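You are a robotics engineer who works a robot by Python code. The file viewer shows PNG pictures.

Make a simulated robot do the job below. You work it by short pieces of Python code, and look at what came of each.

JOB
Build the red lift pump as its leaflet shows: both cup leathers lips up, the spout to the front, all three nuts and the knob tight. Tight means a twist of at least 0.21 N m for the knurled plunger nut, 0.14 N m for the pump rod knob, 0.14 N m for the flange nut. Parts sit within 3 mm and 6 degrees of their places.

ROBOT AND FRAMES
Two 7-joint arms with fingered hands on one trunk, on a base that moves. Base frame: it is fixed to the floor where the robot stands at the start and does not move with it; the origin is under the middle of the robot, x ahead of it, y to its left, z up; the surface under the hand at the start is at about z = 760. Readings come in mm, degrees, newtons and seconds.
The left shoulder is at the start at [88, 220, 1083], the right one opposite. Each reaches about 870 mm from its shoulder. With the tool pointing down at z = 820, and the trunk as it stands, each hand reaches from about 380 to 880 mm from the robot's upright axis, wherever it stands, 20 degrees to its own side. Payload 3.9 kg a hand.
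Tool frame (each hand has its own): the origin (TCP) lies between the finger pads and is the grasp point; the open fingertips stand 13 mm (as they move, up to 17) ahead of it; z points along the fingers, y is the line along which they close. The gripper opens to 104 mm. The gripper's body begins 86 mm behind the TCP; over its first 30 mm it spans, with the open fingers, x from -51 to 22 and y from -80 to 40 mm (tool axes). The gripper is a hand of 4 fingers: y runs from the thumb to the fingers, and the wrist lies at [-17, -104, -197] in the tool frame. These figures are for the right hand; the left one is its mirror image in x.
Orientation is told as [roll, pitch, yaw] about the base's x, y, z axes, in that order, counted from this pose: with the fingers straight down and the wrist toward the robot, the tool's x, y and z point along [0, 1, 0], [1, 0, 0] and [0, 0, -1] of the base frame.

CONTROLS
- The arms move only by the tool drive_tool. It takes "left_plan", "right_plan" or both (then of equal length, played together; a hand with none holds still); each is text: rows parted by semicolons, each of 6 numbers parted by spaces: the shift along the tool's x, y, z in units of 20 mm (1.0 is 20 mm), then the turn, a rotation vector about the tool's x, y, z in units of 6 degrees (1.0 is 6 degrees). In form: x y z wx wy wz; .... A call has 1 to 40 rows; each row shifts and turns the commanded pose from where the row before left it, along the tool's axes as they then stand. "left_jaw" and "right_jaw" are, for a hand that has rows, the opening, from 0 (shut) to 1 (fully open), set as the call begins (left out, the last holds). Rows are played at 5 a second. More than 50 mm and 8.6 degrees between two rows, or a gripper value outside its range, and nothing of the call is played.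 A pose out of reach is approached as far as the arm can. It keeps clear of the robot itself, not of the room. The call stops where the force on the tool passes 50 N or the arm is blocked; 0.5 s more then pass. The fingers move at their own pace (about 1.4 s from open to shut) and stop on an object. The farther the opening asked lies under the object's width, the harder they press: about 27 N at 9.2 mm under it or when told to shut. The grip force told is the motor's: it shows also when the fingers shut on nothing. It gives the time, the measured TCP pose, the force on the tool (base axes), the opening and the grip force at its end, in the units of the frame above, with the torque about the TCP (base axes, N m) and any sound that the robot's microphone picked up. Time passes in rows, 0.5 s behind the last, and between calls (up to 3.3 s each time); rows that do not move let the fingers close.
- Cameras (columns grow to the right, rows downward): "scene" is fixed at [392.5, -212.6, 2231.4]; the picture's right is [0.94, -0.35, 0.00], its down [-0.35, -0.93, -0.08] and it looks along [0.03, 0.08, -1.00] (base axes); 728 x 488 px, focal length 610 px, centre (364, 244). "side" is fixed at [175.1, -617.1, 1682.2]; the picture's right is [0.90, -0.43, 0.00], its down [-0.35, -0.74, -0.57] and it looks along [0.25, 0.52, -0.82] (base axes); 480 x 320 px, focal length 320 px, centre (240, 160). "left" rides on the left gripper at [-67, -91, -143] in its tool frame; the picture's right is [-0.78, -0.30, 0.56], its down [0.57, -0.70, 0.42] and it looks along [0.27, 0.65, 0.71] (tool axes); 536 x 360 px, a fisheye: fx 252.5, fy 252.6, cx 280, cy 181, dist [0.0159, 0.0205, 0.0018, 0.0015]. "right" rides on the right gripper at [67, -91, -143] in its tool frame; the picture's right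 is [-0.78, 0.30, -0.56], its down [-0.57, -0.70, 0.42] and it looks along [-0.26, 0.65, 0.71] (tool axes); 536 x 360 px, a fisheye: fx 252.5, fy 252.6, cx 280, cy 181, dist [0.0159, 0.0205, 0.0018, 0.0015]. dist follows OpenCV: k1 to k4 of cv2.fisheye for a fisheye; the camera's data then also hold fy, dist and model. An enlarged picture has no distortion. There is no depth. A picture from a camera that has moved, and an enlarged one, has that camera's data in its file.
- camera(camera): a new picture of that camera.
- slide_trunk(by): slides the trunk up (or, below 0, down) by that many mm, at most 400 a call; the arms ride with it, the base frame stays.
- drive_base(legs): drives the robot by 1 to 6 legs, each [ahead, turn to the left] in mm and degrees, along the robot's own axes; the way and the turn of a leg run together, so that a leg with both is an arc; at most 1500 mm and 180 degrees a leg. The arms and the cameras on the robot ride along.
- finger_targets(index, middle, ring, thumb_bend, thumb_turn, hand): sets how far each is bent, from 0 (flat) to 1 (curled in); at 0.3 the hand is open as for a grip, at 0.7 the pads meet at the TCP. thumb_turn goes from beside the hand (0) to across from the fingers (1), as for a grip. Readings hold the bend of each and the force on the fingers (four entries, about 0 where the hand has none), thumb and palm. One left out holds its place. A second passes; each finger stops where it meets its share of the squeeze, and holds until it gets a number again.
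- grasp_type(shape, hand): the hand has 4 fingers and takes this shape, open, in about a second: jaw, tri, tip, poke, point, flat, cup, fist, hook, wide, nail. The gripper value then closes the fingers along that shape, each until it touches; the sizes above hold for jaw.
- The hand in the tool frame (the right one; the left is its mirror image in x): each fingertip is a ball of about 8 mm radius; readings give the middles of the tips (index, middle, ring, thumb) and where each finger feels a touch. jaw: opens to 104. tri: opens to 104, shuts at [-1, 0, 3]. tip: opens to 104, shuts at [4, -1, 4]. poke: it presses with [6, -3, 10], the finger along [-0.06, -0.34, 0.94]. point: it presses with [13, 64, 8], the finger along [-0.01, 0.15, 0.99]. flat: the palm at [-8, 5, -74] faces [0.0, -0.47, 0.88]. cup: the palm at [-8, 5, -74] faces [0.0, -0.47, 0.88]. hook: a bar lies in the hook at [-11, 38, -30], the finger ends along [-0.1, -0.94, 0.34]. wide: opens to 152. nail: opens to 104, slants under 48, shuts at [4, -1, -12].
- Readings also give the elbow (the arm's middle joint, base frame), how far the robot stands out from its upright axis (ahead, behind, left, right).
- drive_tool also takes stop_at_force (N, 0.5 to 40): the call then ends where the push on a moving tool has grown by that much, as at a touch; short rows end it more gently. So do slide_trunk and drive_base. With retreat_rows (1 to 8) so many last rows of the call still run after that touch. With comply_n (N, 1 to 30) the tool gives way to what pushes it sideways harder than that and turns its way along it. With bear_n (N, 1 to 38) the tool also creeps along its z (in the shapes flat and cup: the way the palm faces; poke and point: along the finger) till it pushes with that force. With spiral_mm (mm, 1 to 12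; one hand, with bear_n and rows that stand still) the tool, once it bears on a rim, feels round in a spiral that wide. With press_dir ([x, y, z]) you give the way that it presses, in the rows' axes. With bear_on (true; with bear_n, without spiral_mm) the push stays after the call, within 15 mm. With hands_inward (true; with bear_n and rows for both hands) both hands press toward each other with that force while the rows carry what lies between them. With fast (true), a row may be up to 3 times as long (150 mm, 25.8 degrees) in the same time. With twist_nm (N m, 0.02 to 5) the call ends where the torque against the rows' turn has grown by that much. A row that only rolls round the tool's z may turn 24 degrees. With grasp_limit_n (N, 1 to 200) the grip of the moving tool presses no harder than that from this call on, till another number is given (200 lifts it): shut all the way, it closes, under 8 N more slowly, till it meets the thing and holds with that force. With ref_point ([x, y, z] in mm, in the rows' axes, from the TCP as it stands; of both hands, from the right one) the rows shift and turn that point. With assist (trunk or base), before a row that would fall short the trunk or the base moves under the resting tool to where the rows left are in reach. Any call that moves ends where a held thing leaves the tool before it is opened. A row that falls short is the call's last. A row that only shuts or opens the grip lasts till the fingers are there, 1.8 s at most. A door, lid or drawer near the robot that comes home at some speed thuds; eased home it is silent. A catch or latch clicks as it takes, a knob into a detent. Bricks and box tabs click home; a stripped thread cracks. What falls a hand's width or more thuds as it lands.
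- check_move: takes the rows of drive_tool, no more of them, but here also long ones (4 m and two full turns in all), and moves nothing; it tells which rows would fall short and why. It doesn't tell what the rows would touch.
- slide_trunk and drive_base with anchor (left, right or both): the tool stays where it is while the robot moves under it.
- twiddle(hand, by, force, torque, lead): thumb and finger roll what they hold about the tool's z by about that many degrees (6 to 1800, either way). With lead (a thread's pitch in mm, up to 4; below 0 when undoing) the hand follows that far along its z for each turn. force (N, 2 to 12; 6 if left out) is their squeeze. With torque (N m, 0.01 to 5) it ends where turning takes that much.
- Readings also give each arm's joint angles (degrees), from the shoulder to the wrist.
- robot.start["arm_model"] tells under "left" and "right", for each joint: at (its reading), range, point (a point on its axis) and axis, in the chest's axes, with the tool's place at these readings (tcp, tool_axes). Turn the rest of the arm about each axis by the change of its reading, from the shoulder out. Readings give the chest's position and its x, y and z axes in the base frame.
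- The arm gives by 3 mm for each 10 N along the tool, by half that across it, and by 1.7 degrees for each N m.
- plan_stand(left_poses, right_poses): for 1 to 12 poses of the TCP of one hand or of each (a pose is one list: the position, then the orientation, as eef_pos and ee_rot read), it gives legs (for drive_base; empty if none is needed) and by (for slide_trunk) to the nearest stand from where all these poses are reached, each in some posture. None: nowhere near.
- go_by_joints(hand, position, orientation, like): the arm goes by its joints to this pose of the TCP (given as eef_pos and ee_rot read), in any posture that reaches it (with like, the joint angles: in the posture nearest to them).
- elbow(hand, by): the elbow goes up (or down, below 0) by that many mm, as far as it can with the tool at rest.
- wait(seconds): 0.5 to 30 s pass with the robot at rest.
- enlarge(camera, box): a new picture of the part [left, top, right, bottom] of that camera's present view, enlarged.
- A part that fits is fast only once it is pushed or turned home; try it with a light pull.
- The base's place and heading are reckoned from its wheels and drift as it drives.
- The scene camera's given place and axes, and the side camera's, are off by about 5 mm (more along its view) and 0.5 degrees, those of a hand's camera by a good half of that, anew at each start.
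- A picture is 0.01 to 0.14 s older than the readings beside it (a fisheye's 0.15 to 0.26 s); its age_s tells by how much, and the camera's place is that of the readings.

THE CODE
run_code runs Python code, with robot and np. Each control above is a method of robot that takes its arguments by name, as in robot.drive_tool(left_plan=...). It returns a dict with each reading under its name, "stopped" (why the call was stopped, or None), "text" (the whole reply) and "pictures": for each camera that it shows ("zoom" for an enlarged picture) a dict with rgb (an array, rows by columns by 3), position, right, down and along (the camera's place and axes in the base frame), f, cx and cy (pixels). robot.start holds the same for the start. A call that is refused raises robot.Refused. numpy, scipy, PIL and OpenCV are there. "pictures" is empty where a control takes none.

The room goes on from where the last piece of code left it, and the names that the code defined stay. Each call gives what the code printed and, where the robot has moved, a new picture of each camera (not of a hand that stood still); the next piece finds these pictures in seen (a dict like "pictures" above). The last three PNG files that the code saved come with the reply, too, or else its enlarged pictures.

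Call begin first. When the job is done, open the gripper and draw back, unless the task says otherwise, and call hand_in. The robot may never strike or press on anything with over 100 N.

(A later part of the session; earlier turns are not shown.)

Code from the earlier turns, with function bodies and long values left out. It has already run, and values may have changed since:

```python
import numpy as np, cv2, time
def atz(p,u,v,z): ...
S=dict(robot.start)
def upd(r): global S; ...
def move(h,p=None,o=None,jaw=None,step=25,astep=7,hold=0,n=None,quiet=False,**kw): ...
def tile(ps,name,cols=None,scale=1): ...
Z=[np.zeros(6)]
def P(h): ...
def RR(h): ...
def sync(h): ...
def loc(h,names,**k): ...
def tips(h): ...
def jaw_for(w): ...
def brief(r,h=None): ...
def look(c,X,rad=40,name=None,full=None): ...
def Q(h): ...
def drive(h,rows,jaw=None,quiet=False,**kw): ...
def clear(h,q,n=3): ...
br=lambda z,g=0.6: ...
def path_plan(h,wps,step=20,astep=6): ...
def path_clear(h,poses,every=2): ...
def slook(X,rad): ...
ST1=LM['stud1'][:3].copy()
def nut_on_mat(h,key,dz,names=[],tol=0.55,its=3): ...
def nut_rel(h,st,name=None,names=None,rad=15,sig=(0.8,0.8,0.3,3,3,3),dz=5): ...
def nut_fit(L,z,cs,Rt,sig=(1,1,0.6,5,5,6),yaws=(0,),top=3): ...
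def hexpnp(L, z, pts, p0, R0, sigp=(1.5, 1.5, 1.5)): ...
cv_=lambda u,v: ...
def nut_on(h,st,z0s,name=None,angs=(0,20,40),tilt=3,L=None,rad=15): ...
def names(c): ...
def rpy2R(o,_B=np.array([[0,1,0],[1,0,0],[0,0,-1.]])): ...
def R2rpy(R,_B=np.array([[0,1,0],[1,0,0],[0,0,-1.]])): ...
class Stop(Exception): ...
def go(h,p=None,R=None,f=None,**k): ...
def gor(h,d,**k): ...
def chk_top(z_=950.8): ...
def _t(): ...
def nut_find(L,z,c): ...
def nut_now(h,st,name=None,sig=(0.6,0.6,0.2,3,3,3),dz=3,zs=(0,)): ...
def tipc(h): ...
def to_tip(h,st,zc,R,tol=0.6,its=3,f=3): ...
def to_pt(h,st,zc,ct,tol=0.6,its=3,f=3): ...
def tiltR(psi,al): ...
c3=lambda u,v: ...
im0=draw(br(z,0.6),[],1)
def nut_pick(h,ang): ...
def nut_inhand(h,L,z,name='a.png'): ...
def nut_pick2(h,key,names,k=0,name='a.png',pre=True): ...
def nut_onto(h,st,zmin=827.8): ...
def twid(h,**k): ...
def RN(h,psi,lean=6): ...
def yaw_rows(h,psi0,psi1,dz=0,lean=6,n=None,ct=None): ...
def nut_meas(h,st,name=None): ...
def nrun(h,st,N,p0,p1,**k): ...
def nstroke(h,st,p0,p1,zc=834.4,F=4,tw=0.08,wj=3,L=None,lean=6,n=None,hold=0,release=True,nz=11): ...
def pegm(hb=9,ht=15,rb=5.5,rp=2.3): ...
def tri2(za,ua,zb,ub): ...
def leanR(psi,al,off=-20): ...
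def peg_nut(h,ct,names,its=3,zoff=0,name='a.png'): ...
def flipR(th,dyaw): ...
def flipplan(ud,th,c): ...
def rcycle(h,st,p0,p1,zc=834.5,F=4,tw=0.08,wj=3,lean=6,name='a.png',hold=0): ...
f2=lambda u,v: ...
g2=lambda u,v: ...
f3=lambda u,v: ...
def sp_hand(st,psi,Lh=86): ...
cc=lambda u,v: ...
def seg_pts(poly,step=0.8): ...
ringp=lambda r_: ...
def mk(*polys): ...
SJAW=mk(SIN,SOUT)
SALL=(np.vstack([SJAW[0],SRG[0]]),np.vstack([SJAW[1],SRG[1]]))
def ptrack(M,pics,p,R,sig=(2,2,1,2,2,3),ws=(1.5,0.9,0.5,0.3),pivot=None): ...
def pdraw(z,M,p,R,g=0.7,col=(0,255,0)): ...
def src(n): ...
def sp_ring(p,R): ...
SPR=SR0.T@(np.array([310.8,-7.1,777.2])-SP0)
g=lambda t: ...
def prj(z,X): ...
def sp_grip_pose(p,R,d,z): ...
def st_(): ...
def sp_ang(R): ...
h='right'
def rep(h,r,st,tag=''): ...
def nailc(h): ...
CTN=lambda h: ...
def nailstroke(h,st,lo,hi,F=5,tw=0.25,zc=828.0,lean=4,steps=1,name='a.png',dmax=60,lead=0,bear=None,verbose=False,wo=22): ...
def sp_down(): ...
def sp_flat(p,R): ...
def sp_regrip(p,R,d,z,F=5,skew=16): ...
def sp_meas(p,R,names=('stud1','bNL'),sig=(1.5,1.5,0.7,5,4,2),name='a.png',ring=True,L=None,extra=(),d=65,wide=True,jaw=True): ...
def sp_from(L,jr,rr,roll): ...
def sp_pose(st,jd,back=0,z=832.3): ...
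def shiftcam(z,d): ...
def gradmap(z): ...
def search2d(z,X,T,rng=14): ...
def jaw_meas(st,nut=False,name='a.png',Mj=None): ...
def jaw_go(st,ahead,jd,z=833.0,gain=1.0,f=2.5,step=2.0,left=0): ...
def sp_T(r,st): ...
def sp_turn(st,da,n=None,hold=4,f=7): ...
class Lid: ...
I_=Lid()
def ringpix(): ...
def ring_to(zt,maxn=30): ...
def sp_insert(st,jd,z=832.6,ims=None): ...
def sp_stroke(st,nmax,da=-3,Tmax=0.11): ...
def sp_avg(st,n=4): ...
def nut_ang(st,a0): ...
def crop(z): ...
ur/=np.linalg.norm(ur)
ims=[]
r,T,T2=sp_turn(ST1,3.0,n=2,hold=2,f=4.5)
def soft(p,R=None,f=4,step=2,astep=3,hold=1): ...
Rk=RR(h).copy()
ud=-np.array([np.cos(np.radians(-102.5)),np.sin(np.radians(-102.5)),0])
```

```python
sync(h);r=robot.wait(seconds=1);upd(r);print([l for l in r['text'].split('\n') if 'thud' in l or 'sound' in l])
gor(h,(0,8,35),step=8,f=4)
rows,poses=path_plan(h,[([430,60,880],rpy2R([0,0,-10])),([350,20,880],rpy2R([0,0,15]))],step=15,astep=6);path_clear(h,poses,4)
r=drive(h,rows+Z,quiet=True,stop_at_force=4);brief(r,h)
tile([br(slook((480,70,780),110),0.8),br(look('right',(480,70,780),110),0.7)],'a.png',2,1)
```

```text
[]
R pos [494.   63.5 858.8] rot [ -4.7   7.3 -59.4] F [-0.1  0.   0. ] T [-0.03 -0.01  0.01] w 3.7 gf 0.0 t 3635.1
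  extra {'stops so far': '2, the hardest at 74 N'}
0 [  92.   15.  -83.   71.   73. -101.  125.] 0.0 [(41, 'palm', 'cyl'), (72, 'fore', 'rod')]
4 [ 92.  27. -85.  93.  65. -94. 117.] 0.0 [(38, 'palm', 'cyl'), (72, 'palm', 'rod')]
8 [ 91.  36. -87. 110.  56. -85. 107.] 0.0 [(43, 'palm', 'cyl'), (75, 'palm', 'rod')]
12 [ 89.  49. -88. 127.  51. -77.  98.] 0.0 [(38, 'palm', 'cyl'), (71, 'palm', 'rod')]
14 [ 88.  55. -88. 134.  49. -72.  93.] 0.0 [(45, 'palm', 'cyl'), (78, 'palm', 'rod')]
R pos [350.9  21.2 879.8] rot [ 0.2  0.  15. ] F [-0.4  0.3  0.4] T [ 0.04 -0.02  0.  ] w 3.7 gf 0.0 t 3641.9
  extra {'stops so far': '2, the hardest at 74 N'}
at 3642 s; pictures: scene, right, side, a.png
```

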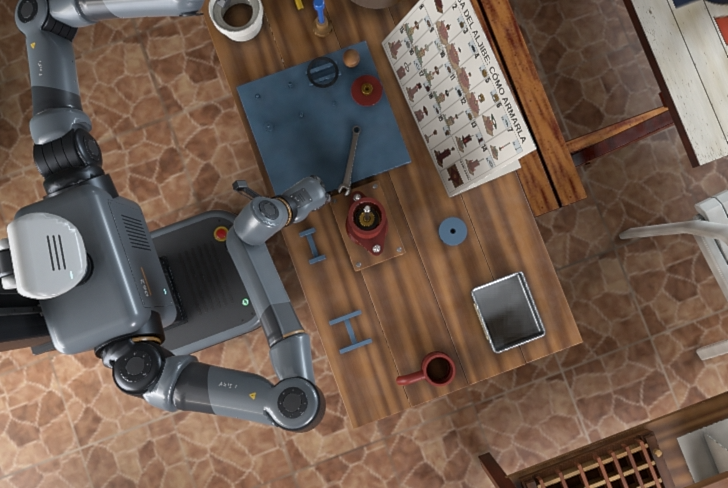

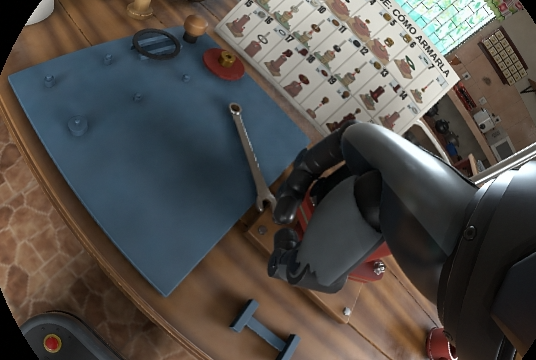

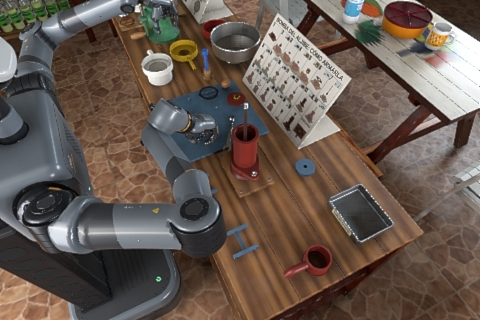

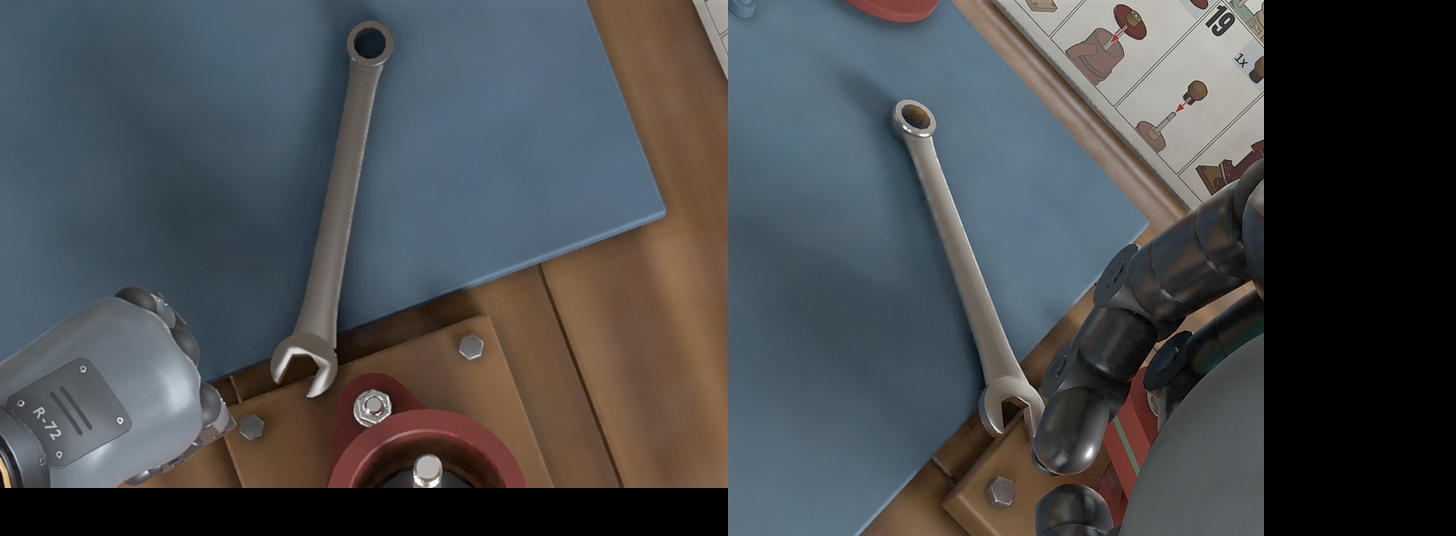

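```python
SALL0,SJAW0,SPR0=SALL,SJAW,SPR.copy()
def sp_face(flip):
    global SALL,SJAW,SPR
    m=np.array([1,-1 if flip else 1,1.]);SALL=(SALL0[0]*m,SALL0[1]*m);SJAW=(SJAW0[0]*m,SJAW0[1]*m);SPR=SPR0*m
sp_face(True)
h='right';L=loc(h,['bNL','bFL','ringin'],verbose=True)
s_=slook((480,70,780),110);z_=L.look((480,70,780),110)
rg=atz(s_,370,43,778.7);jw=atz(s_,303,367,779);print(rg,jw,np.linalg.norm(rg-jw))
pics=[L.look(rg,24),L.look(jw,24),slook(rg,25),slook(jw,25)]
p_,R_=sp_from(I_,jw,rg,0)
res=[ptrack(SALL,pics,p_+[0,0,dz],R_,sig=(2,2,1.5,5,2,2),ws=(2,1.2,0.7,0.35)) for dz in(0,-2)]
p_,R_,n_=max(res,key=lambda x:x[2]);print(p_,sp_ang(R_),n_,sp_ring(p_,R_))
tile([pdraw(z,SALL,p_,R_) for z in pics],'a.png',4,0.6)
rows,poses=path_plan(h,[([325,-60,885],rpy2R([0,0,35])),([322,-140,890],rpy2R([0,0,45])),([380,-270,900],rpy2R([0,0,30]))],step=18,astep=6);path_clear(h,poses,4)
r=drive(h,rows+Z,quiet=True,stop_at_force=5);brief(r,h);print(Q(h))
```

```text
loc right [350.06  20.44 880.41] [ 0.24  0.04 14.93] corr [ 1.07 -1.54 -0.12] {'bNL': (0.07, 0.7), 'ringin': (0.07, 0.5)}
[512.75 152.24 778.7 ] [434.01  25.23 779.  ] 149.4370110484206
[433.31  24.77 780.23] [  -2.    -1.3 -135.7] 386 [512.62 152.52 778.41]
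0 [ 87.  60. -88. 137.  49. -68.  88.] 0.0 [(39, 'palm', 'cyl'), (72, 'palm', 'rod')]
4 [ 30.  46. -35. 142.  43. -90.  37.] 0.1 [(36, 'palm', 'cyl'), (67, 'palm', 'rod')]
8 [  16.   27.  -13.  142.   43. -104.    7.] 0.0 [(49, 'palm', 'cyl'), (80, 'palm', 'rod')]
12 [  14.   29.   -2.  139.   49. -104.    2.] 0.0 [(74, 'palm', 'cyl'), (104, 'palm', 'rod')]
16 [  15.   31.    6.  132.   50. -104.   -1.] 0.0 [(121, 'palm', 'cyl'), (151, 'palm', 'rod')]
17 [  15.   32.    8.  130.   50. -103.   -1.] 0.0 [(135, 'palm', 'cyl'), (165, 'palm', 'rod')]
R pos [ 379.4 -269.9  898.7] rot [ 0.2 -0.1 30.1] F [ 0.7  0.4 -0.9] T [ 0.02  0.02 -0.02] w 3.7 gf 0.0 t 3655.1
  extra {'stops so far': '2, the hardest at 74 N'}
[ 10.2  52.7   3.3 131.1  62.6 -86.7   8.1]
at 3655 s; pictures: scene, right, side, a.png
```

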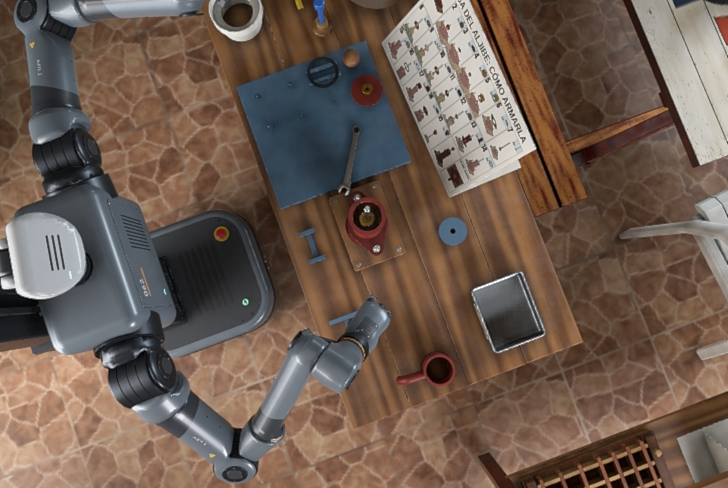

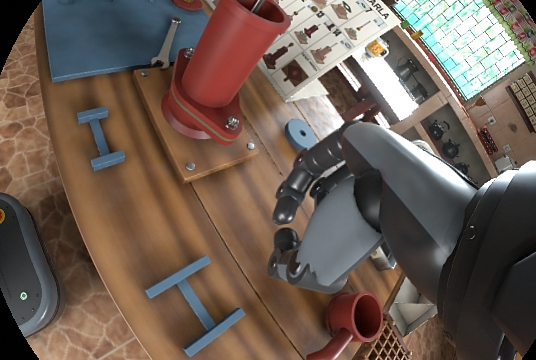

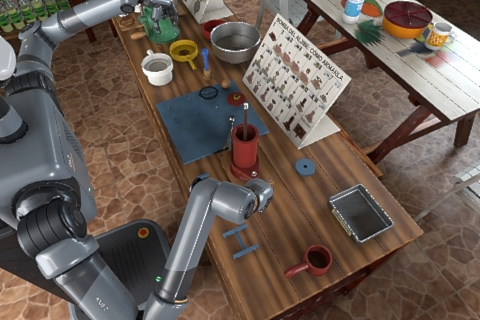

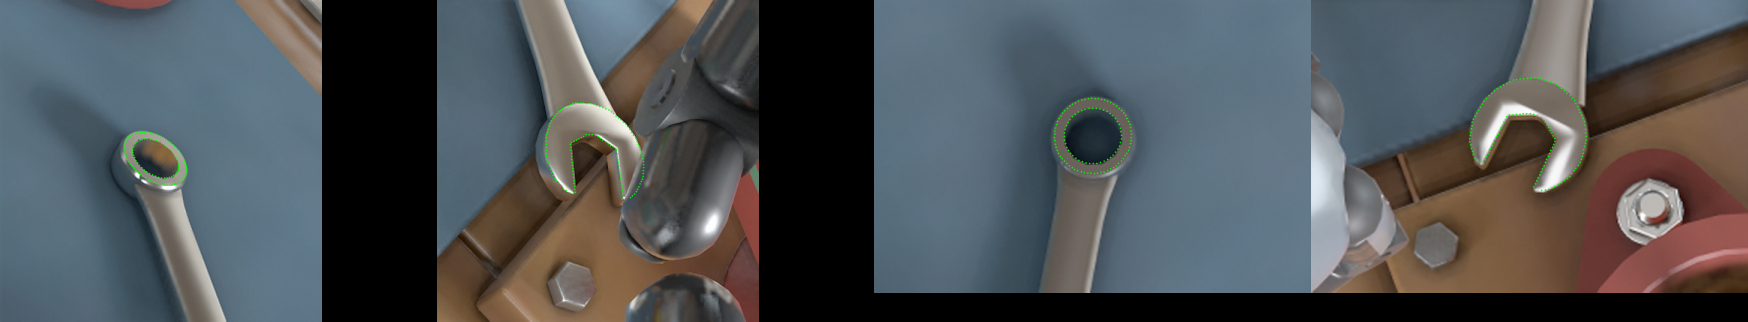

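```python
h='left';sync(h);print(P(h),Q(h))
r=robot.grasp_type(shape='nail',hand=h);upd(r);r=drive(h,Z*5,jaw=jaw_for(26),grasp_limit_n=200,quiet=True);print(tips(h)[[0,3]].tolist())
def cage_pose(h,p,R,d,rev,zt=-5.6,skew=16):
    u=R@np.r_[SPR[:2],0];u/=np.linalg.norm(u);c=p+u*d-R[:,2]*3.15;hd=np.degrees(np.arctan2(u[1],u[0]))
    psi=hd-90+(skew if h=='left' else -skew)+(180 if rev else 0);Rn=rpy2R([0,0,(psi+180)%360-180])
    return c-Rn@np.array([4.5 if h=='right' else -4.5,-3.0,zt]),Rn,c
gp,Rn,c=cage_pose(h,p_,R_,61,False);print(gp,R2rpy(Rn))
rows,poses=path_plan(h,[([420,250,930],rpy2R([0,0,0])),(gp+[0,20,60],Rn),(gp+[0,0,16],Rn)],step=20,astep=6);path_clear(h,poses+[(gp,Rn)],6)
r=drive(h,rows+Z,quiet=True,stop_at_force=5);brief(r,h);assert not r['stopped']
L=loc(h,['bNL','bFL','stud1'],verbose=True);print(L.R.T@(c-L.p))
tile([pdraw(L.look(p_,24),SALL,p_,R_),br(L.look(c,35),0.7)],'a.png',2,0.9)
```

```text
[ 399.7  470.  1010.4] [  5.8  83.8  14.8 115.9  64.8 -87.   47.9]
[[-9.0, 20.3, -12.1], [-0.3, -21.8, -12.9]]
[469.66  79.95 770.06] [  0.     0.   -15.85]
0 [  7.  84.  13. 118.  65. -86.  49.] 0.0 [(177, 'palm', 'bottle'), (236, 'neck', 'bottle')]
6 [ 17.  81.  -4. 128.  62. -82.  53.] 0.0 [(145, 'palm', 'bottle'), (214, 'neck', 'bottle')]
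12 [ 31.  70. -24. 130.  53. -82.  53.] 0.0 [(172, 'palm', 'bottle'), (203, 'palm', 'table')]
18 [ 39.  56. -40. 121.  42. -78.  50.] 0.0 [(141, 'cam', 'cyl'), (143, 'palm', 'table')]
24 [ 41.  45. -51. 111.  32. -71.  50.] 0.0 [(62, 'palm', 's1'), (69, 'palm', 'flange')]
25 [ 40.  44. -52. 110.  31. -69.  50.] 0.0 [(53, 'palm', 'table'), (57, 'palm', 's1')]
L pos [469.8  80.2 785.2] rot [  0.3  -0.1 -15.9] F [-0.8  0.3 -0.8] T [0.   0.02 0.02] w 26.5 gf 0.0 t 3678.1
  extra {'stops so far': '2, the hardest at 74 N'}
loc left [469.96  79.59 785.15] [  0.28  -0.18 -15.68] corr [ 0.7  -0.29  0.12] {'bNL': (0.14, 0.6), 'bFL': (0.16, 0.4), 'stud1': (0.05, 1.0)}
[-4.26 -3.44  9.46]
at 3679 s; pictures: scene, left, side, a.png
```

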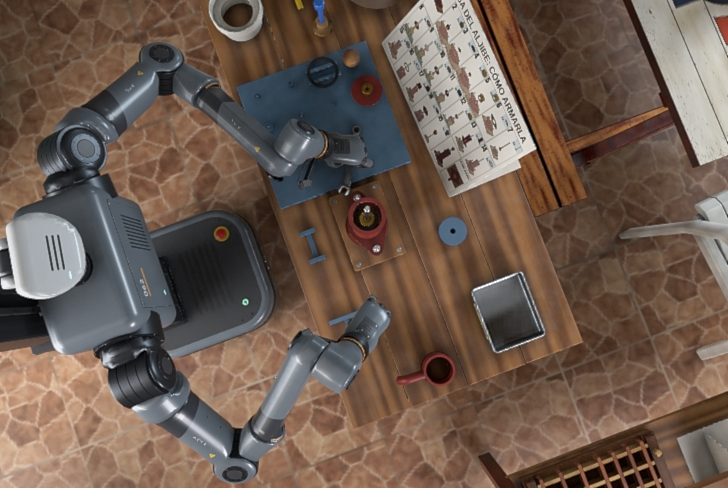

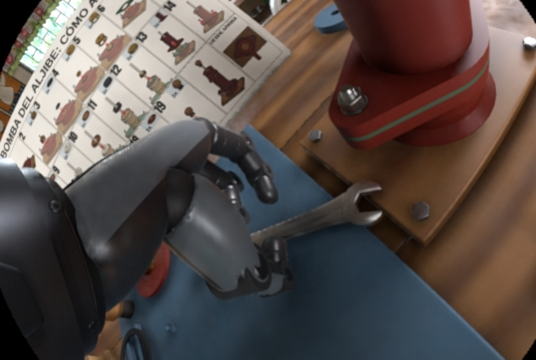

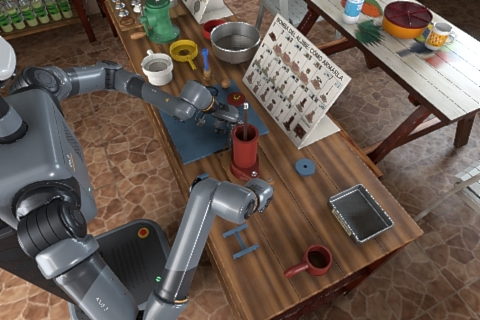

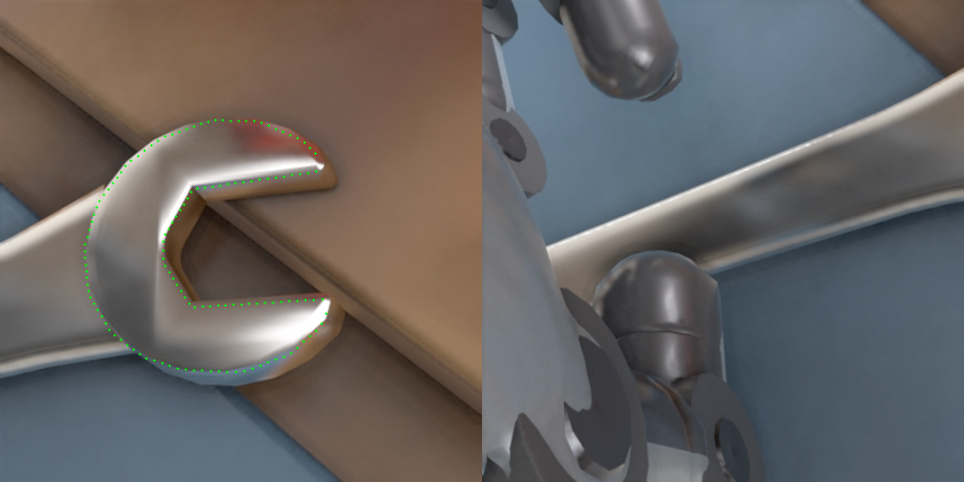

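```python
gor(h,gp-L.p+[0,0,-0.3],step=3,hold=1,f=3)
L=loc(h,['bNL','bFL','stud1'],verbose=False);print(L.R.T@(c-L.p))
r=drive(h,Z*12,jaw=0,grasp_limit_n=5.5);print(tips(h)[[0,3]].tolist())
if r['stopped']: sync(h)
a0=br(look(h,c,30),0.7)
gor(h,(0,0,2),step=1,hold=1)
gor(h,(8,22,0),step=3,hold=1,f=4)
tile([a0,br(look(h,P(h),90),0.7)],'a.png',2,0.9)
```

```text
L pos [470.9  79.5 768.9] rot [  0.3  -0.1 -15.9] F [-0.7  0.6 -0.1] T [-0.02  0.03  0.  ] w 26.5 gf 0.0 t 3680.3
  extra {'stops so far': '2, the hardest at 74 N'}
[-4.59 -3.65 -7.19]
L pos [470.4  80.4 769.6] rot [  0.3  -0.1 -15.9] F [0.04 0.08 1.73] T [-0.02  0.04  0.03] w 6.5 gf 5.2 t 3684.4
   touch [[-7.4, 2.0, -10.7], None, None, [-4.2, -9.7, -5.6]] ff [4.9, 0.1, 0.1, 0.0, 4.9]
  extra {'stops so far': '2, the hardest at 74 N'}
[[-7.7, 6.7, -12.5], [-1.0, -15.0, -13.8]]
L pos [470.4  80.8 770.5] rot [  0.3   0.  -15.9] F [-0.3  0.6 -0.5] T [ 0.   -0.02 -0.02] w 5.6 gf 5.2 t 3685.6
   touch [[-7.2, 1.5, -10.4], None, None, [-5.1, -9.0, -5.0]] ff [4.2, 0.0, 0.0, 0.0, 4.7]
  extra {'stops so far': '2, the hardest at 74 N'}
L pos [477.  101.7 770.1] rot [  0.3  -0.1 -15.9] F [-0.5  0.6 -0.2] T [-0.01 -0.02  0.01] w 5.1 gf 5.8 t 3687.6
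   touch [[-6.9, 3.2, -7.8], None, None, [-6.5, -10.0, -5.1]] ff [4.4, 0.0, 0.0, 0.0, 4.6]
  extra {'stops so far': '2, the hardest at 74 N'}
at 3688 s; pictures: scene, left, side, a.png
```

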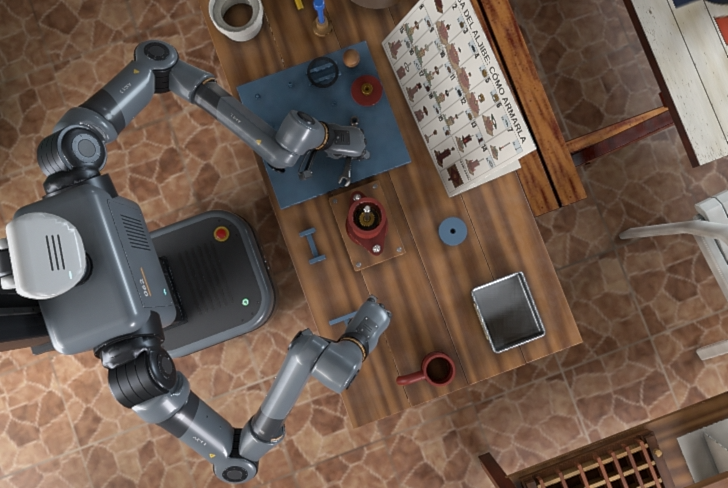

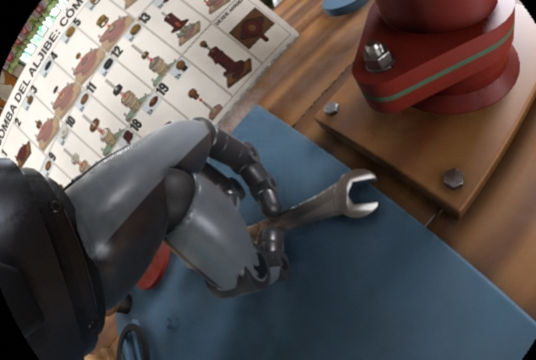

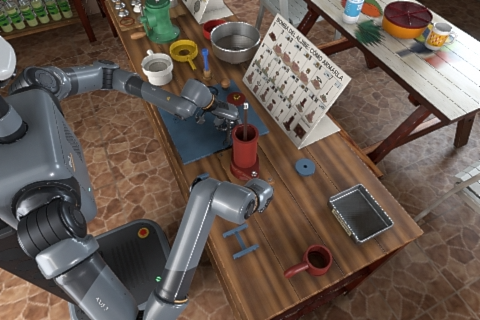

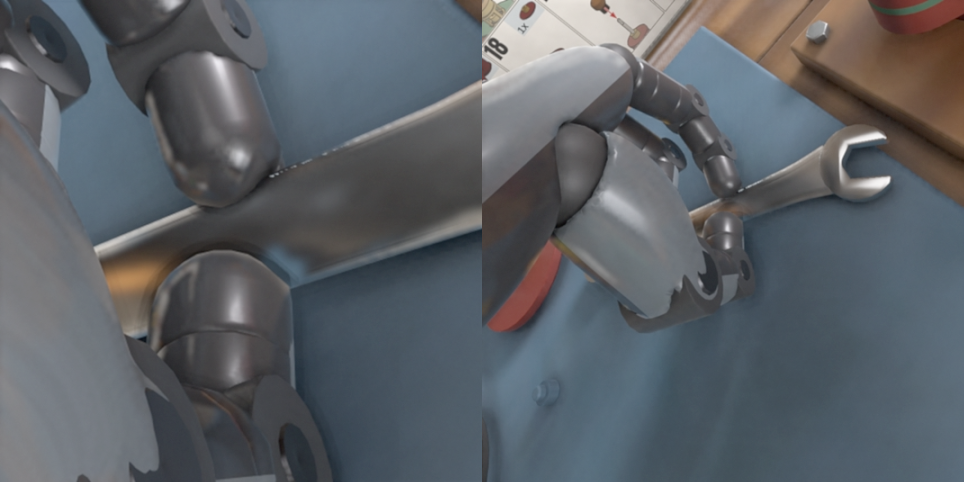

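```python
rows,poses=path_plan(h,[([440,120,771],rpy2R([0,0,-45])),([400,135,771],rpy2R([0,0,-75])),([370,146,771],rpy2R([0,0,-98]))],step=6,astep=4);path_clear(h,poses,8)
r=drive(h,rows+Z,quiet=True,stop_at_force=4);brief(r,h);assert not r['stopped']
gor(h,(0,0,-1.5),step=1,hold=1,f=3)
r=drive(h,Z*3,jaw=jaw_for(13),grasp_limit_n=200,quiet=True);r=drive(h,Z*3,jaw=jaw_for(26),quiet=True)
gor(h,(0,0,30),step=8,f=3)
rows,poses=path_plan(h,[([380,260,900],rpy2R([0,0,-40])),([400,470,1010],rpy2R([0,0,25]))],step=25,astep=7);path_clear(h,poses,6)
r=drive(h,rows+Z,quiet=True);brief(r,h)
s_=slook((385,135,778),100);tile([br(s_,0.8)],'a.png',1,1)
```

```text
0 [ 39.  49. -51. 110.  35. -65.  45.] 0.0 [(54, 'palm', 'table'), (79, 'palm', 's1')]
8 [ 38.  60. -49. 115.  62. -53.   9.] 0.0 [(54, 'palm', 'table'), (81, 'neck', 'table')]
16 [ 39.  64. -45. 113.  91. -59. -33.] 0.0 [(54, 'palm', 'table'), (81, 'neck', 'table')]
21 [ 40.  63. -44. 111. 101. -69. -54.] 0.0 [(54, 'palm', 'table'), (81, 'neck', 'table')]
L pos [367.9 146.1 772.5] rot [  0.1  -0.1 -98.3] F [ 0.3 -0.4 -1.4] T [ 0.01  0.02 -0.02] w 6.0 gf 5.5 t 3693.2
   touch [[-4.9, 3.3, -6.7], None, None, [-1.5, -10.6, -3.4]] ff [4.4, 0.0, 0.0, 0.1, 3.9]
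  extra {'stops so far': '2, the hardest at 74 N'}
L pos [369.9 144.2 770.6] rot [  0.    0.  -98.2] F [ 0.5  0.5 -0.9] T [ 0.01 -0.03 -0.03] w 6.0 gf 6.1 t 3693.9
   touch [[-5.1, 2.7, -6.7], None, None, [-3.5, -10.2, -5.0]] ff [4.4, 0.0, 0.0, 0.0, 4.1]
  extra {'stops so far': '2, the hardest at 74 N'}
L pos [369.8 146.8 801. ] rot [  0.    0.  -98.2] F [-0.2  0.  -0.1] T [-0.02 -0.02  0.02] w 25.6 gf 0.1 t 3698.2
  extra {'stops so far': '2, the hardest at 74 N'}
0 [ 41.  69. -41. 115. 104. -67. -47.] 0.0 [(95, 'palm', 'table'), (122, 'neck', 'table')]
6 [ 33.  93. -33. 128. 100. -49. -11.] 0.0 [(161, 'palm', 'table'), (176, 'neck', 'bottle')]
12 [ 30. 118. -32. 130.  95. -39.  26.] 0.0 [(140, 'palm', 'bottle'), (202, 'neck', 'bottle')]
18 [ 28. 123. -28. 119.  89. -53.  56.] 0.0 [(186, 'palm', 'bottle'), (242, 'neck', 'bottle')]
L pos [ 399.8  470.8 1009.2] rot [-0.2  0.5 25.5] F [0.2 0.6 0.5] T [ 0.01  0.03 -0.02] w 25.6 gf 0.1 t 3702.4
  extra {'stops so far': '2, the hardest at 74 N'}
at 3703 s; pictures: scene, left, side, a.png
```

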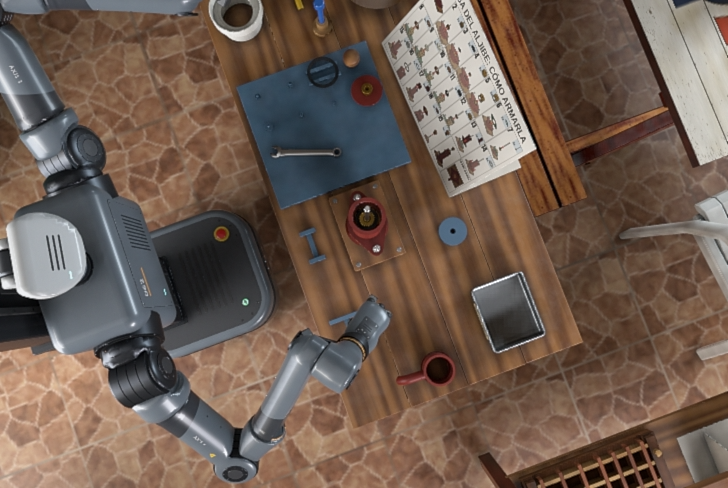

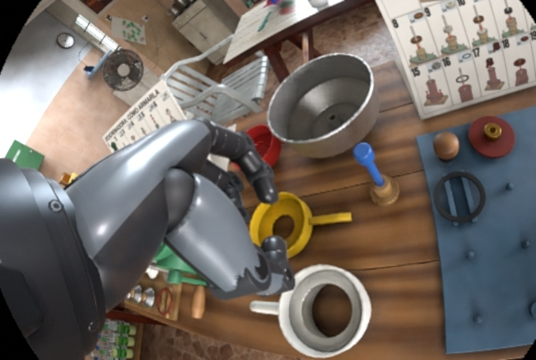

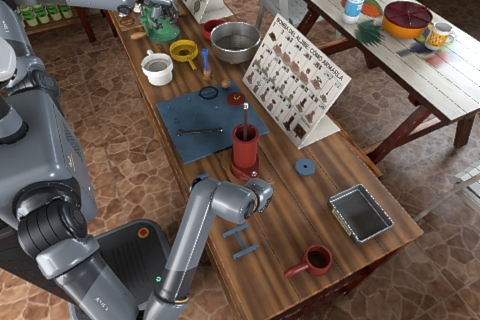

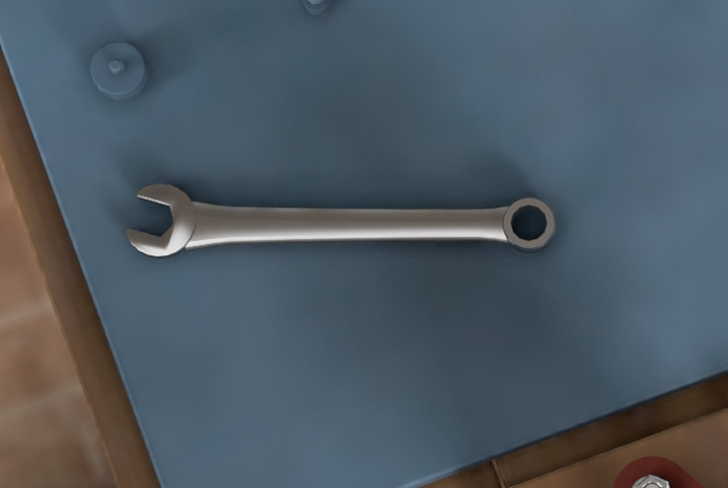

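```python
h='right'
rg=atz(s_,529,222,778.7);jw=atz(s_,156,221,775.2);p_,R_=sp_from(I_,jw,rg,0)
p_,R_,n_=ptrack(SALL,[slook(rg,25),slook(jw,25)],p_,R_,sig=(2,2,0.1,0.1,0.1,2),ws=(2.5,1.5,0.9,0.5,0.3));print(p_,sp_ang(R_),n_,sp_ring(p_,R_))
r=robot.grasp_type(shape='nail',hand=h);upd(r);sync(h);r=drive(h,Z*5,jaw=jaw_for(26),grasp_limit_n=200,quiet=True)
gp,Rn,c=cage_pose(h,p_,R_,78,True,zt=-5.3);print(gp,R2rpy(Rn),c)
rows,poses=path_plan(h,[([345,-200,890],rpy2R([0,0,50])),([322,-130,880],rpy2R([0,0,62])),([325,30,860],rpy2R([0,0,60])),(gp+[-10,-10,55],Rn),(gp+[0,0,18],Rn)],step=20,astep=6);path_clear(h,poses+[(gp,Rn)],5)
r=drive(h,rows+Z,quiet=True,stop_at_force=5);brief(r,h);assert not r['stopped'];print(Q(h))
L=loc(h,['ringin','bFL','bNL'],verbose=True);zj=L.look(p_,24)
p2,R2,n_=ptrack(SJAW,[zj],p_,R_,sig=(2,2,0.1,0.1,0.1,1),ws=(2,1.2,0.7,0.35));print(p2-p_,n_)
tile([pdraw(zj,SALL,p2,R2),br(L.look(c,35),0.7)],'a.png',2,0.9)
```

```text
[308.92 172.57 775.21] [  0.    0.7 144.9] 210 [449.03 118.05 778.71]
[387.04 143.93 767.69] [ 0.    0.   52.74] [381.64 144.27 772.99]
0 [ 11.  52.   2. 132.  65. -87.   6.] 0.0 [(118, 'palm', 'cyl'), (149, 'palm', 'rod')]
5 [ 15.  50.  -7. 137.  70. -87.  -3.] 0.0 [(58, 'palm', 'cyl'), (90, 'palm', 'rod')]
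10 [ 24.  44. -23. 137.  62. -86.   4.] 0.0 [(36, 'palm', 'cyl'), (70, 'palm', 'rod')]
15 [ 34.  34. -38. 132.  49. -86.  13.] 0.0 [(65, 'palm', 'cyl'), (74, 'neck', 'cyl')]
20 [ 41.  23. -48. 118.  40. -82.  20.] 0.0 [(76, 'neck', 'cyl'), (84, 'palm', 'cyl')]
25 [ 44.  15. -54. 101.  33. -73.  22.] 0.0 [(69, 'palm', 'table'), (79, 'wrist', 'cyl')]
26 [ 43.  15. -56. 100.  32. -71.  22.] 0.0 [(51, 'palm', 'table'), (76, 'wrist', 'cyl')]
R pos [387.2 142.7 782.5] rot [-0.3  0.5 52.5] F [-0.2  0.4 -0.1] T [-0.01  0.    0.02] w 26.1 gf 0.1 t 3726.3
  extra {'stops so far': '2, the hardest at 74 N'}
[ 44.8  14.9 -55.3 100.9  33.4 -73.1  22.8]
loc right [387.8  142.9  784.14] [-0.26  0.47 52.42] corr [0.66 0.41 0.84] {'ringin': (0.14, 0.5), 'bFL': (0.06, 0.6)}
[ 0.38  0.6  -0.01] 96
at 3727 s; pictures: scene, right, side, a.png
```

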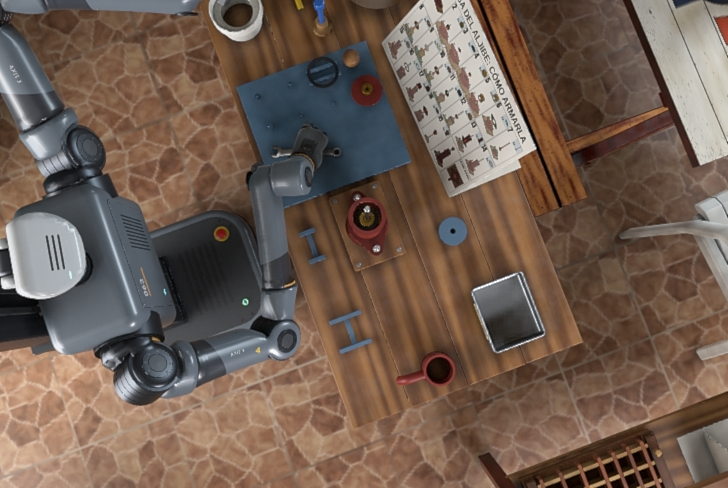

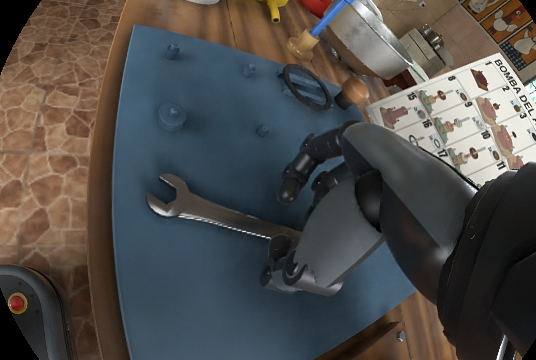

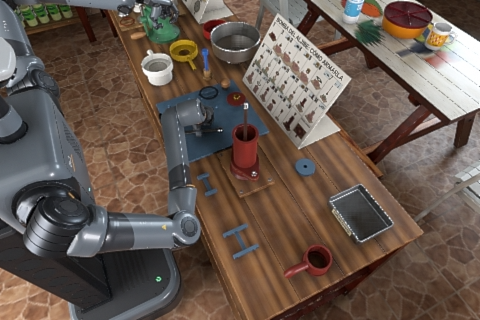

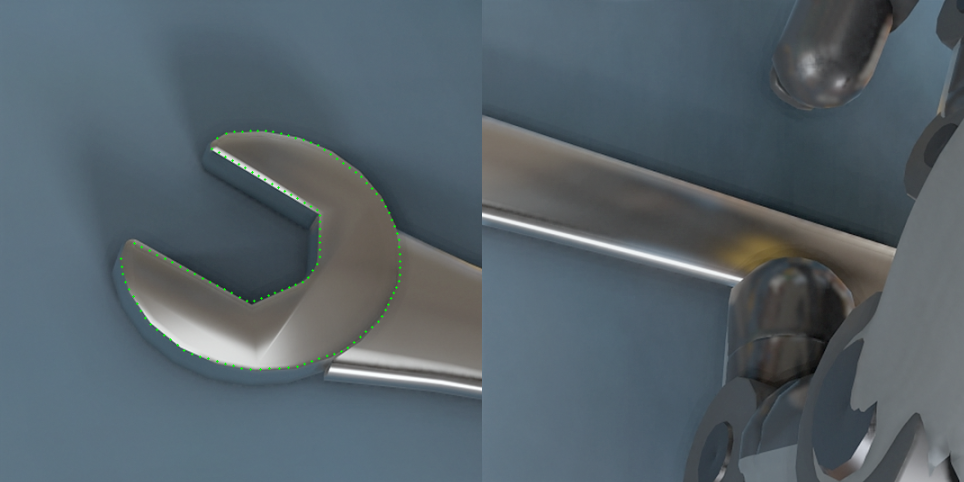

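```python
gor(h,gp+[0.3,0.5,2]-L.p,step=3,hold=1,f=3)
r=drive(h,Z*8,bear_n=2,quiet=True);brief(r,h);sync(h)
L=loc(h,['ringin','bFL','bNL'],verbose=False);print(L.R.T@(c-L.p))
r=drive(h,Z*12,jaw=0,grasp_limit_n=6,bear_n=2);print(tips(h)[[0,3]].tolist());sync(h)
a0=br(look(h,c,30),0.7)
gor(h,(0,0,3),step=1.5,hold=3)
tile([a0,br(look(h,c,30),0.7),br(look(h,P(h)+RR(h)[:,0]*30,80),0.7)],'a.png',3,0.9)
```

```text
R pos [388.6 144.8 770.7] rot [-0.3  0.5 52.5] F [ 0.2  0.5 -0.9] T [0.03 0.02 0.06] w 26.1 gf 0.0 t 3728.2
  extra {'stops so far': '2, the hardest at 74 N'}
R pos [388.5 145.5 766. ] rot [-0.3  0.4 52.5] F [0.08 0.06 0.45] T [0.06 0.03 0.02] w 26.3 gf 0.1 t 3730.0
   touch [[11.4, 17.7, -4.0], None, None, [6.3, -15.8, -3.6]] ff [1.7, 0.0, 0.0, 0.1, 1.0]
  extra {'stops so far': '2, the hardest at 74 N'}
[ 4.56 -4.11 -6.46]
R pos [386.8 144.1 767.7] rot [-0.3  0.5 52.5] F [ 0.06 -0.17  2.32] T [-0.05  0.03 -0.03] w 7.4 gf 4.9 t 3733.1
   touch [[4.2, 4.3, -7.2], None, None, [2.5, -8.5, -7.8]] ff [5.1, 0.0, 0.0, 0.0, 5.2]
  extra {'stops so far': '2, the hardest at 74 N'}
[[8.5, 9.2, -12.0], [1.5, -13.9, -13.7]]
R pos [387.7 145.7 768.9] rot [-0.3  0.5 52.5] F [ 0.23 -0.3  -0.79] T [0.   0.03 0.03] w 5.3 gf 6.0 t 3734.7
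   touch [[4.9, 3.1, -7.3], None, None, [0.6, -9.5, -6.1]] ff [5.8, 0.1, 0.1, 0.0, 7.3]
  extra {'stops so far': '2, the hardest at 74 N'}
at 3735 s; pictures: scene, right, side, a.png
```

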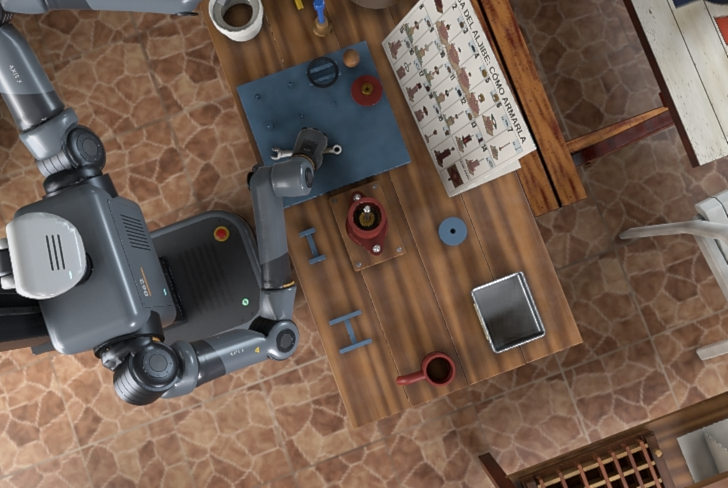

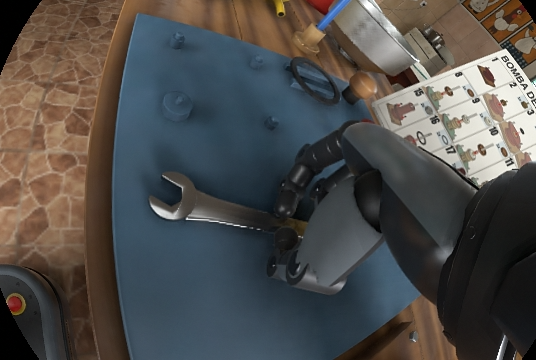

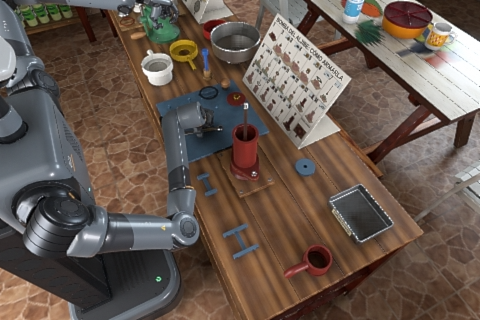

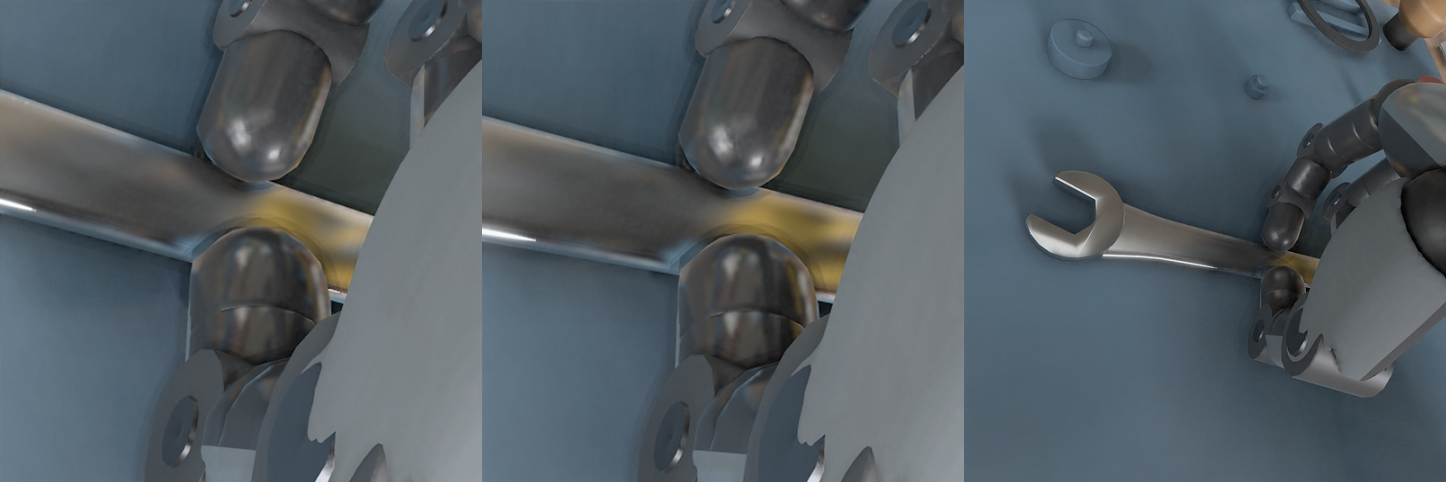

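```python
for F_ in(9,9):
    r=drive(h,Z*8,jaw=0,grasp_limit_n=F_)
print(tips(h)[[0,3]].tolist())
a0=br(look(h,c,30),0.7)
r=robot.finger_targets(ring=0.82,hand=h);upd(r);print(S[h+'_bend'],S[h+'_finger forces'],tips(h)[2])
r=robot.finger_targets(ring=0.82,hand=h);upd(r);print(S[h+'_bend'],S[h+'_finger forces'],tips(h)[2])
tile([a0,br(look(h,P(h)+RR(h)[:,0]*30,80),0.7),br(look('side',P(h),60),0.7)],'a.png',3,0.9)
```

```text
R pos [387.6 145.7 768.9] rot [-0.3  0.5 52.5] F [-0.09  0.17 -0.38] T [0.02 0.   0.02] w 4.9 gf 5.0 t 3737.0
   touch [[5.2, 3.2, -6.6], None, None, [2.0, -9.8, -5.9]] ff [6.3, 0.0, 0.1, 0.1, 7.0]
  extra {'stops so far': '2, the hardest at 74 N'}
R pos [387.6 145.7 768.9] rot [-0.3  0.5 52.5] F [ 0.04 -0.06 -0.43] T [0.01 0.02 0.  ] w 4.9 gf 5.0 t 3738.7
   touch [[4.3, 3.5, -7.5], None, None, [1.1, -10.3, -6.0]] ff [6.3, 0.1, 0.0, 0.1, 7.2]
  extra {'stops so far': '2, the hardest at 74 N'}
[[8.1, 7.8, -11.9], [-0.2, -14.8, -12.8]]
[0.75, 0.98, 0.95, 0.5, 1.0] [7.0, 0.0, 0.0, 0.0, 7.6, 0.0] [-30.1  -5.8 -54.7]
[0.75, 0.98, 0.93, 0.5, 1.0] [7.1, 0.1, 0.0, 0.1, 7.6, 0.1] [-29.9  -6.3 -50.6]
at 3742 s; pictures: scene, right, side, a.png
```

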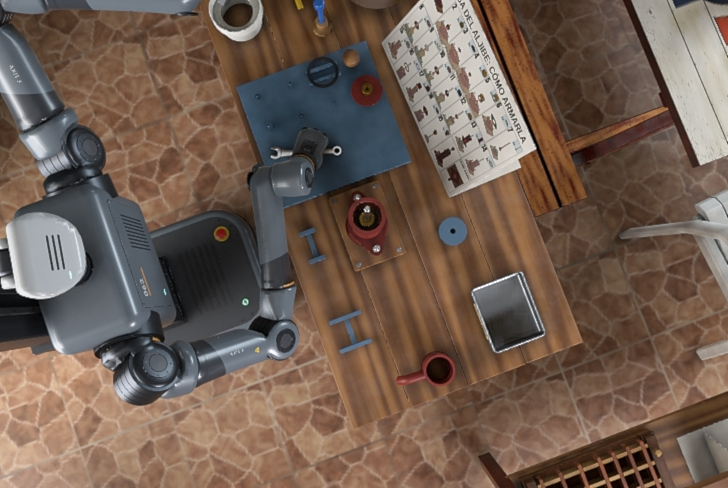

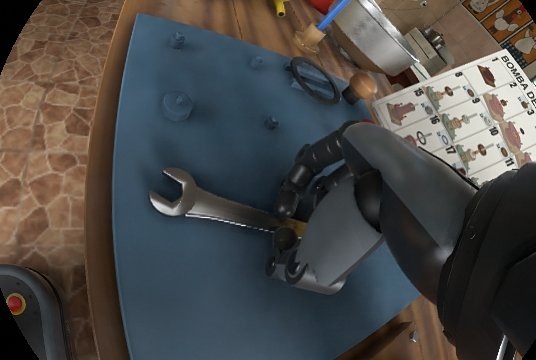

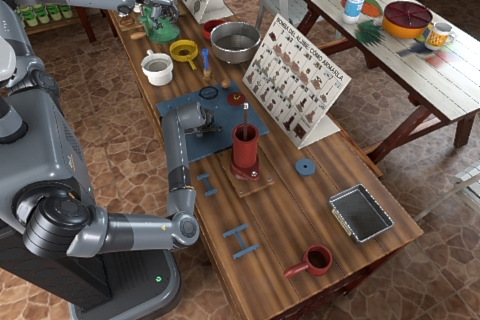

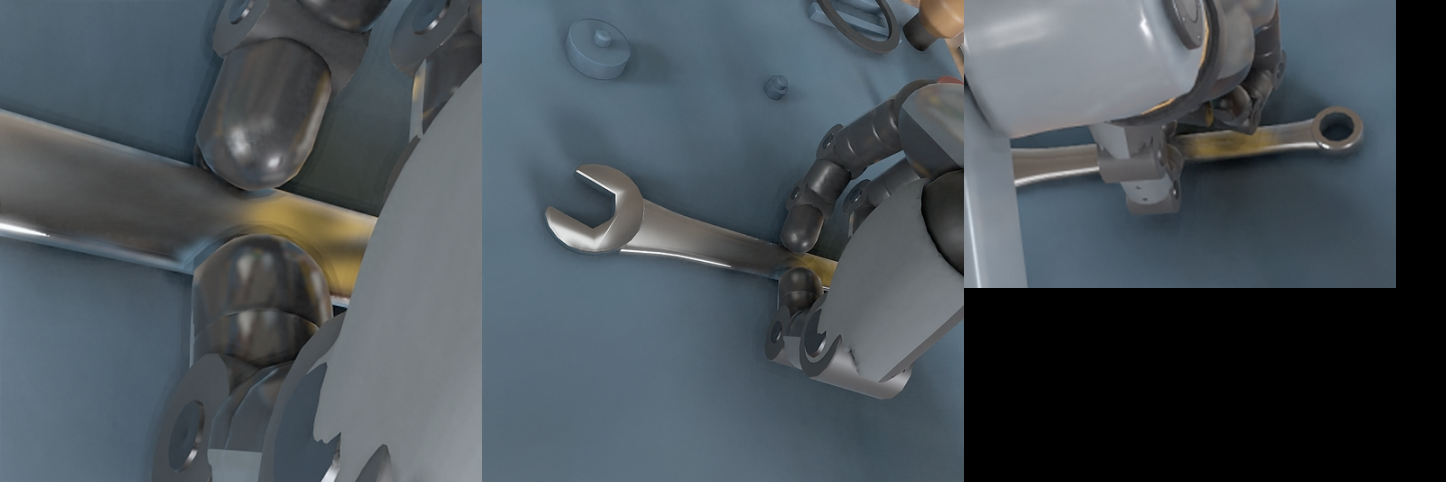

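```python
ring_to(-18.5)
r=robot.finger_targets(ring=S[h+'_bend'][2]+0.003,hand=h);upd(r);print(S[h+'_bend'],S[h+'_finger forces'],tips(h)[2])
def jawpix(): return br(look(h,P(h)+RR(h)@np.array([76,-28,-8.]),26),0.7)
ims=[jawpix()]
gor(h,(0,0,6),step=2,hold=2);ims.append(jawpix())
gor(h,(0,0,8),step=2,hold=2);ims.append(jawpix())
upd(robot.wait(seconds=4));st_();ims.append(jawpix());print(tips(h)[2])
tile(ims+[br(look('side',P(h),60),0.7),br(slook(P(h),90),0.8)],'a.png',3,0.7)
```

```text
8 [0.75, 0.98, 0.79, 0.5, 1.0] [7.2, 0.0, 0.3, 0.0, 7.6, 0.0] [-29.7  -7.5 -17.1] [[4.7, 3.1, -7.1], None, [-29.8, 9.0, -8.6], [1.1, -9.9, -5.8]]
[0.75, 0.98, 0.79, 0.5, 1.0] [6.6, 0.1, 0.1, 0.1, 7.1, 0.0] [-29.4 -10.2 -16.5]
R pos [387.7 144.2 775.4] rot [-0.3  0.5 52.5] F [-0.23  0.24 -0.47] T [-0.02 -0.01 -0.02] w 9.2 gf 6.8 t 3752.2
   touch [[4.9, 2.7, -7.1], None, [-30.0, 8.3, -9.1], [1.2, -8.9, -5.1]] ff [6.6, 0.0, 0.4, 0.0, 7.1]
  extra {'stops so far': '2, the hardest at 74 N'}
R pos [387.2 144.7 782.9] rot [-0.3  0.5 52.5] F [ 0.01  0.15 -1.04] T [-0.01 -0.02 -0.02] w 9.2 gf 6.7 t 3753.9
   touch [[5.3, 2.6, -7.4], None, [-30.3, 8.1, -9.8], [1.5, -9.4, -4.7]] ff [6.6, 0.0, 0.4, 0.1, 7.1]
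  extra {'stops so far': '2, the hardest at 74 N'}
3758.4 w 9.2 gf 7.3 ff [6.5, 0.0, 0.4, 0.0, 7.1, 0.0] 
   touch [[5.5, 3.4, -6.9], None, [-30.0, 8.4, -8.9], [3.0, -8.9, -5.1]] 
   tips [[8.0, 8.3, -11.4], [-10.8, -3.9, -53.2], [0.0, -13.7, -13.1]]
[-29.4 -10.2 -16.5]
at 3759 s; pictures: scene, right, side, a.png
```

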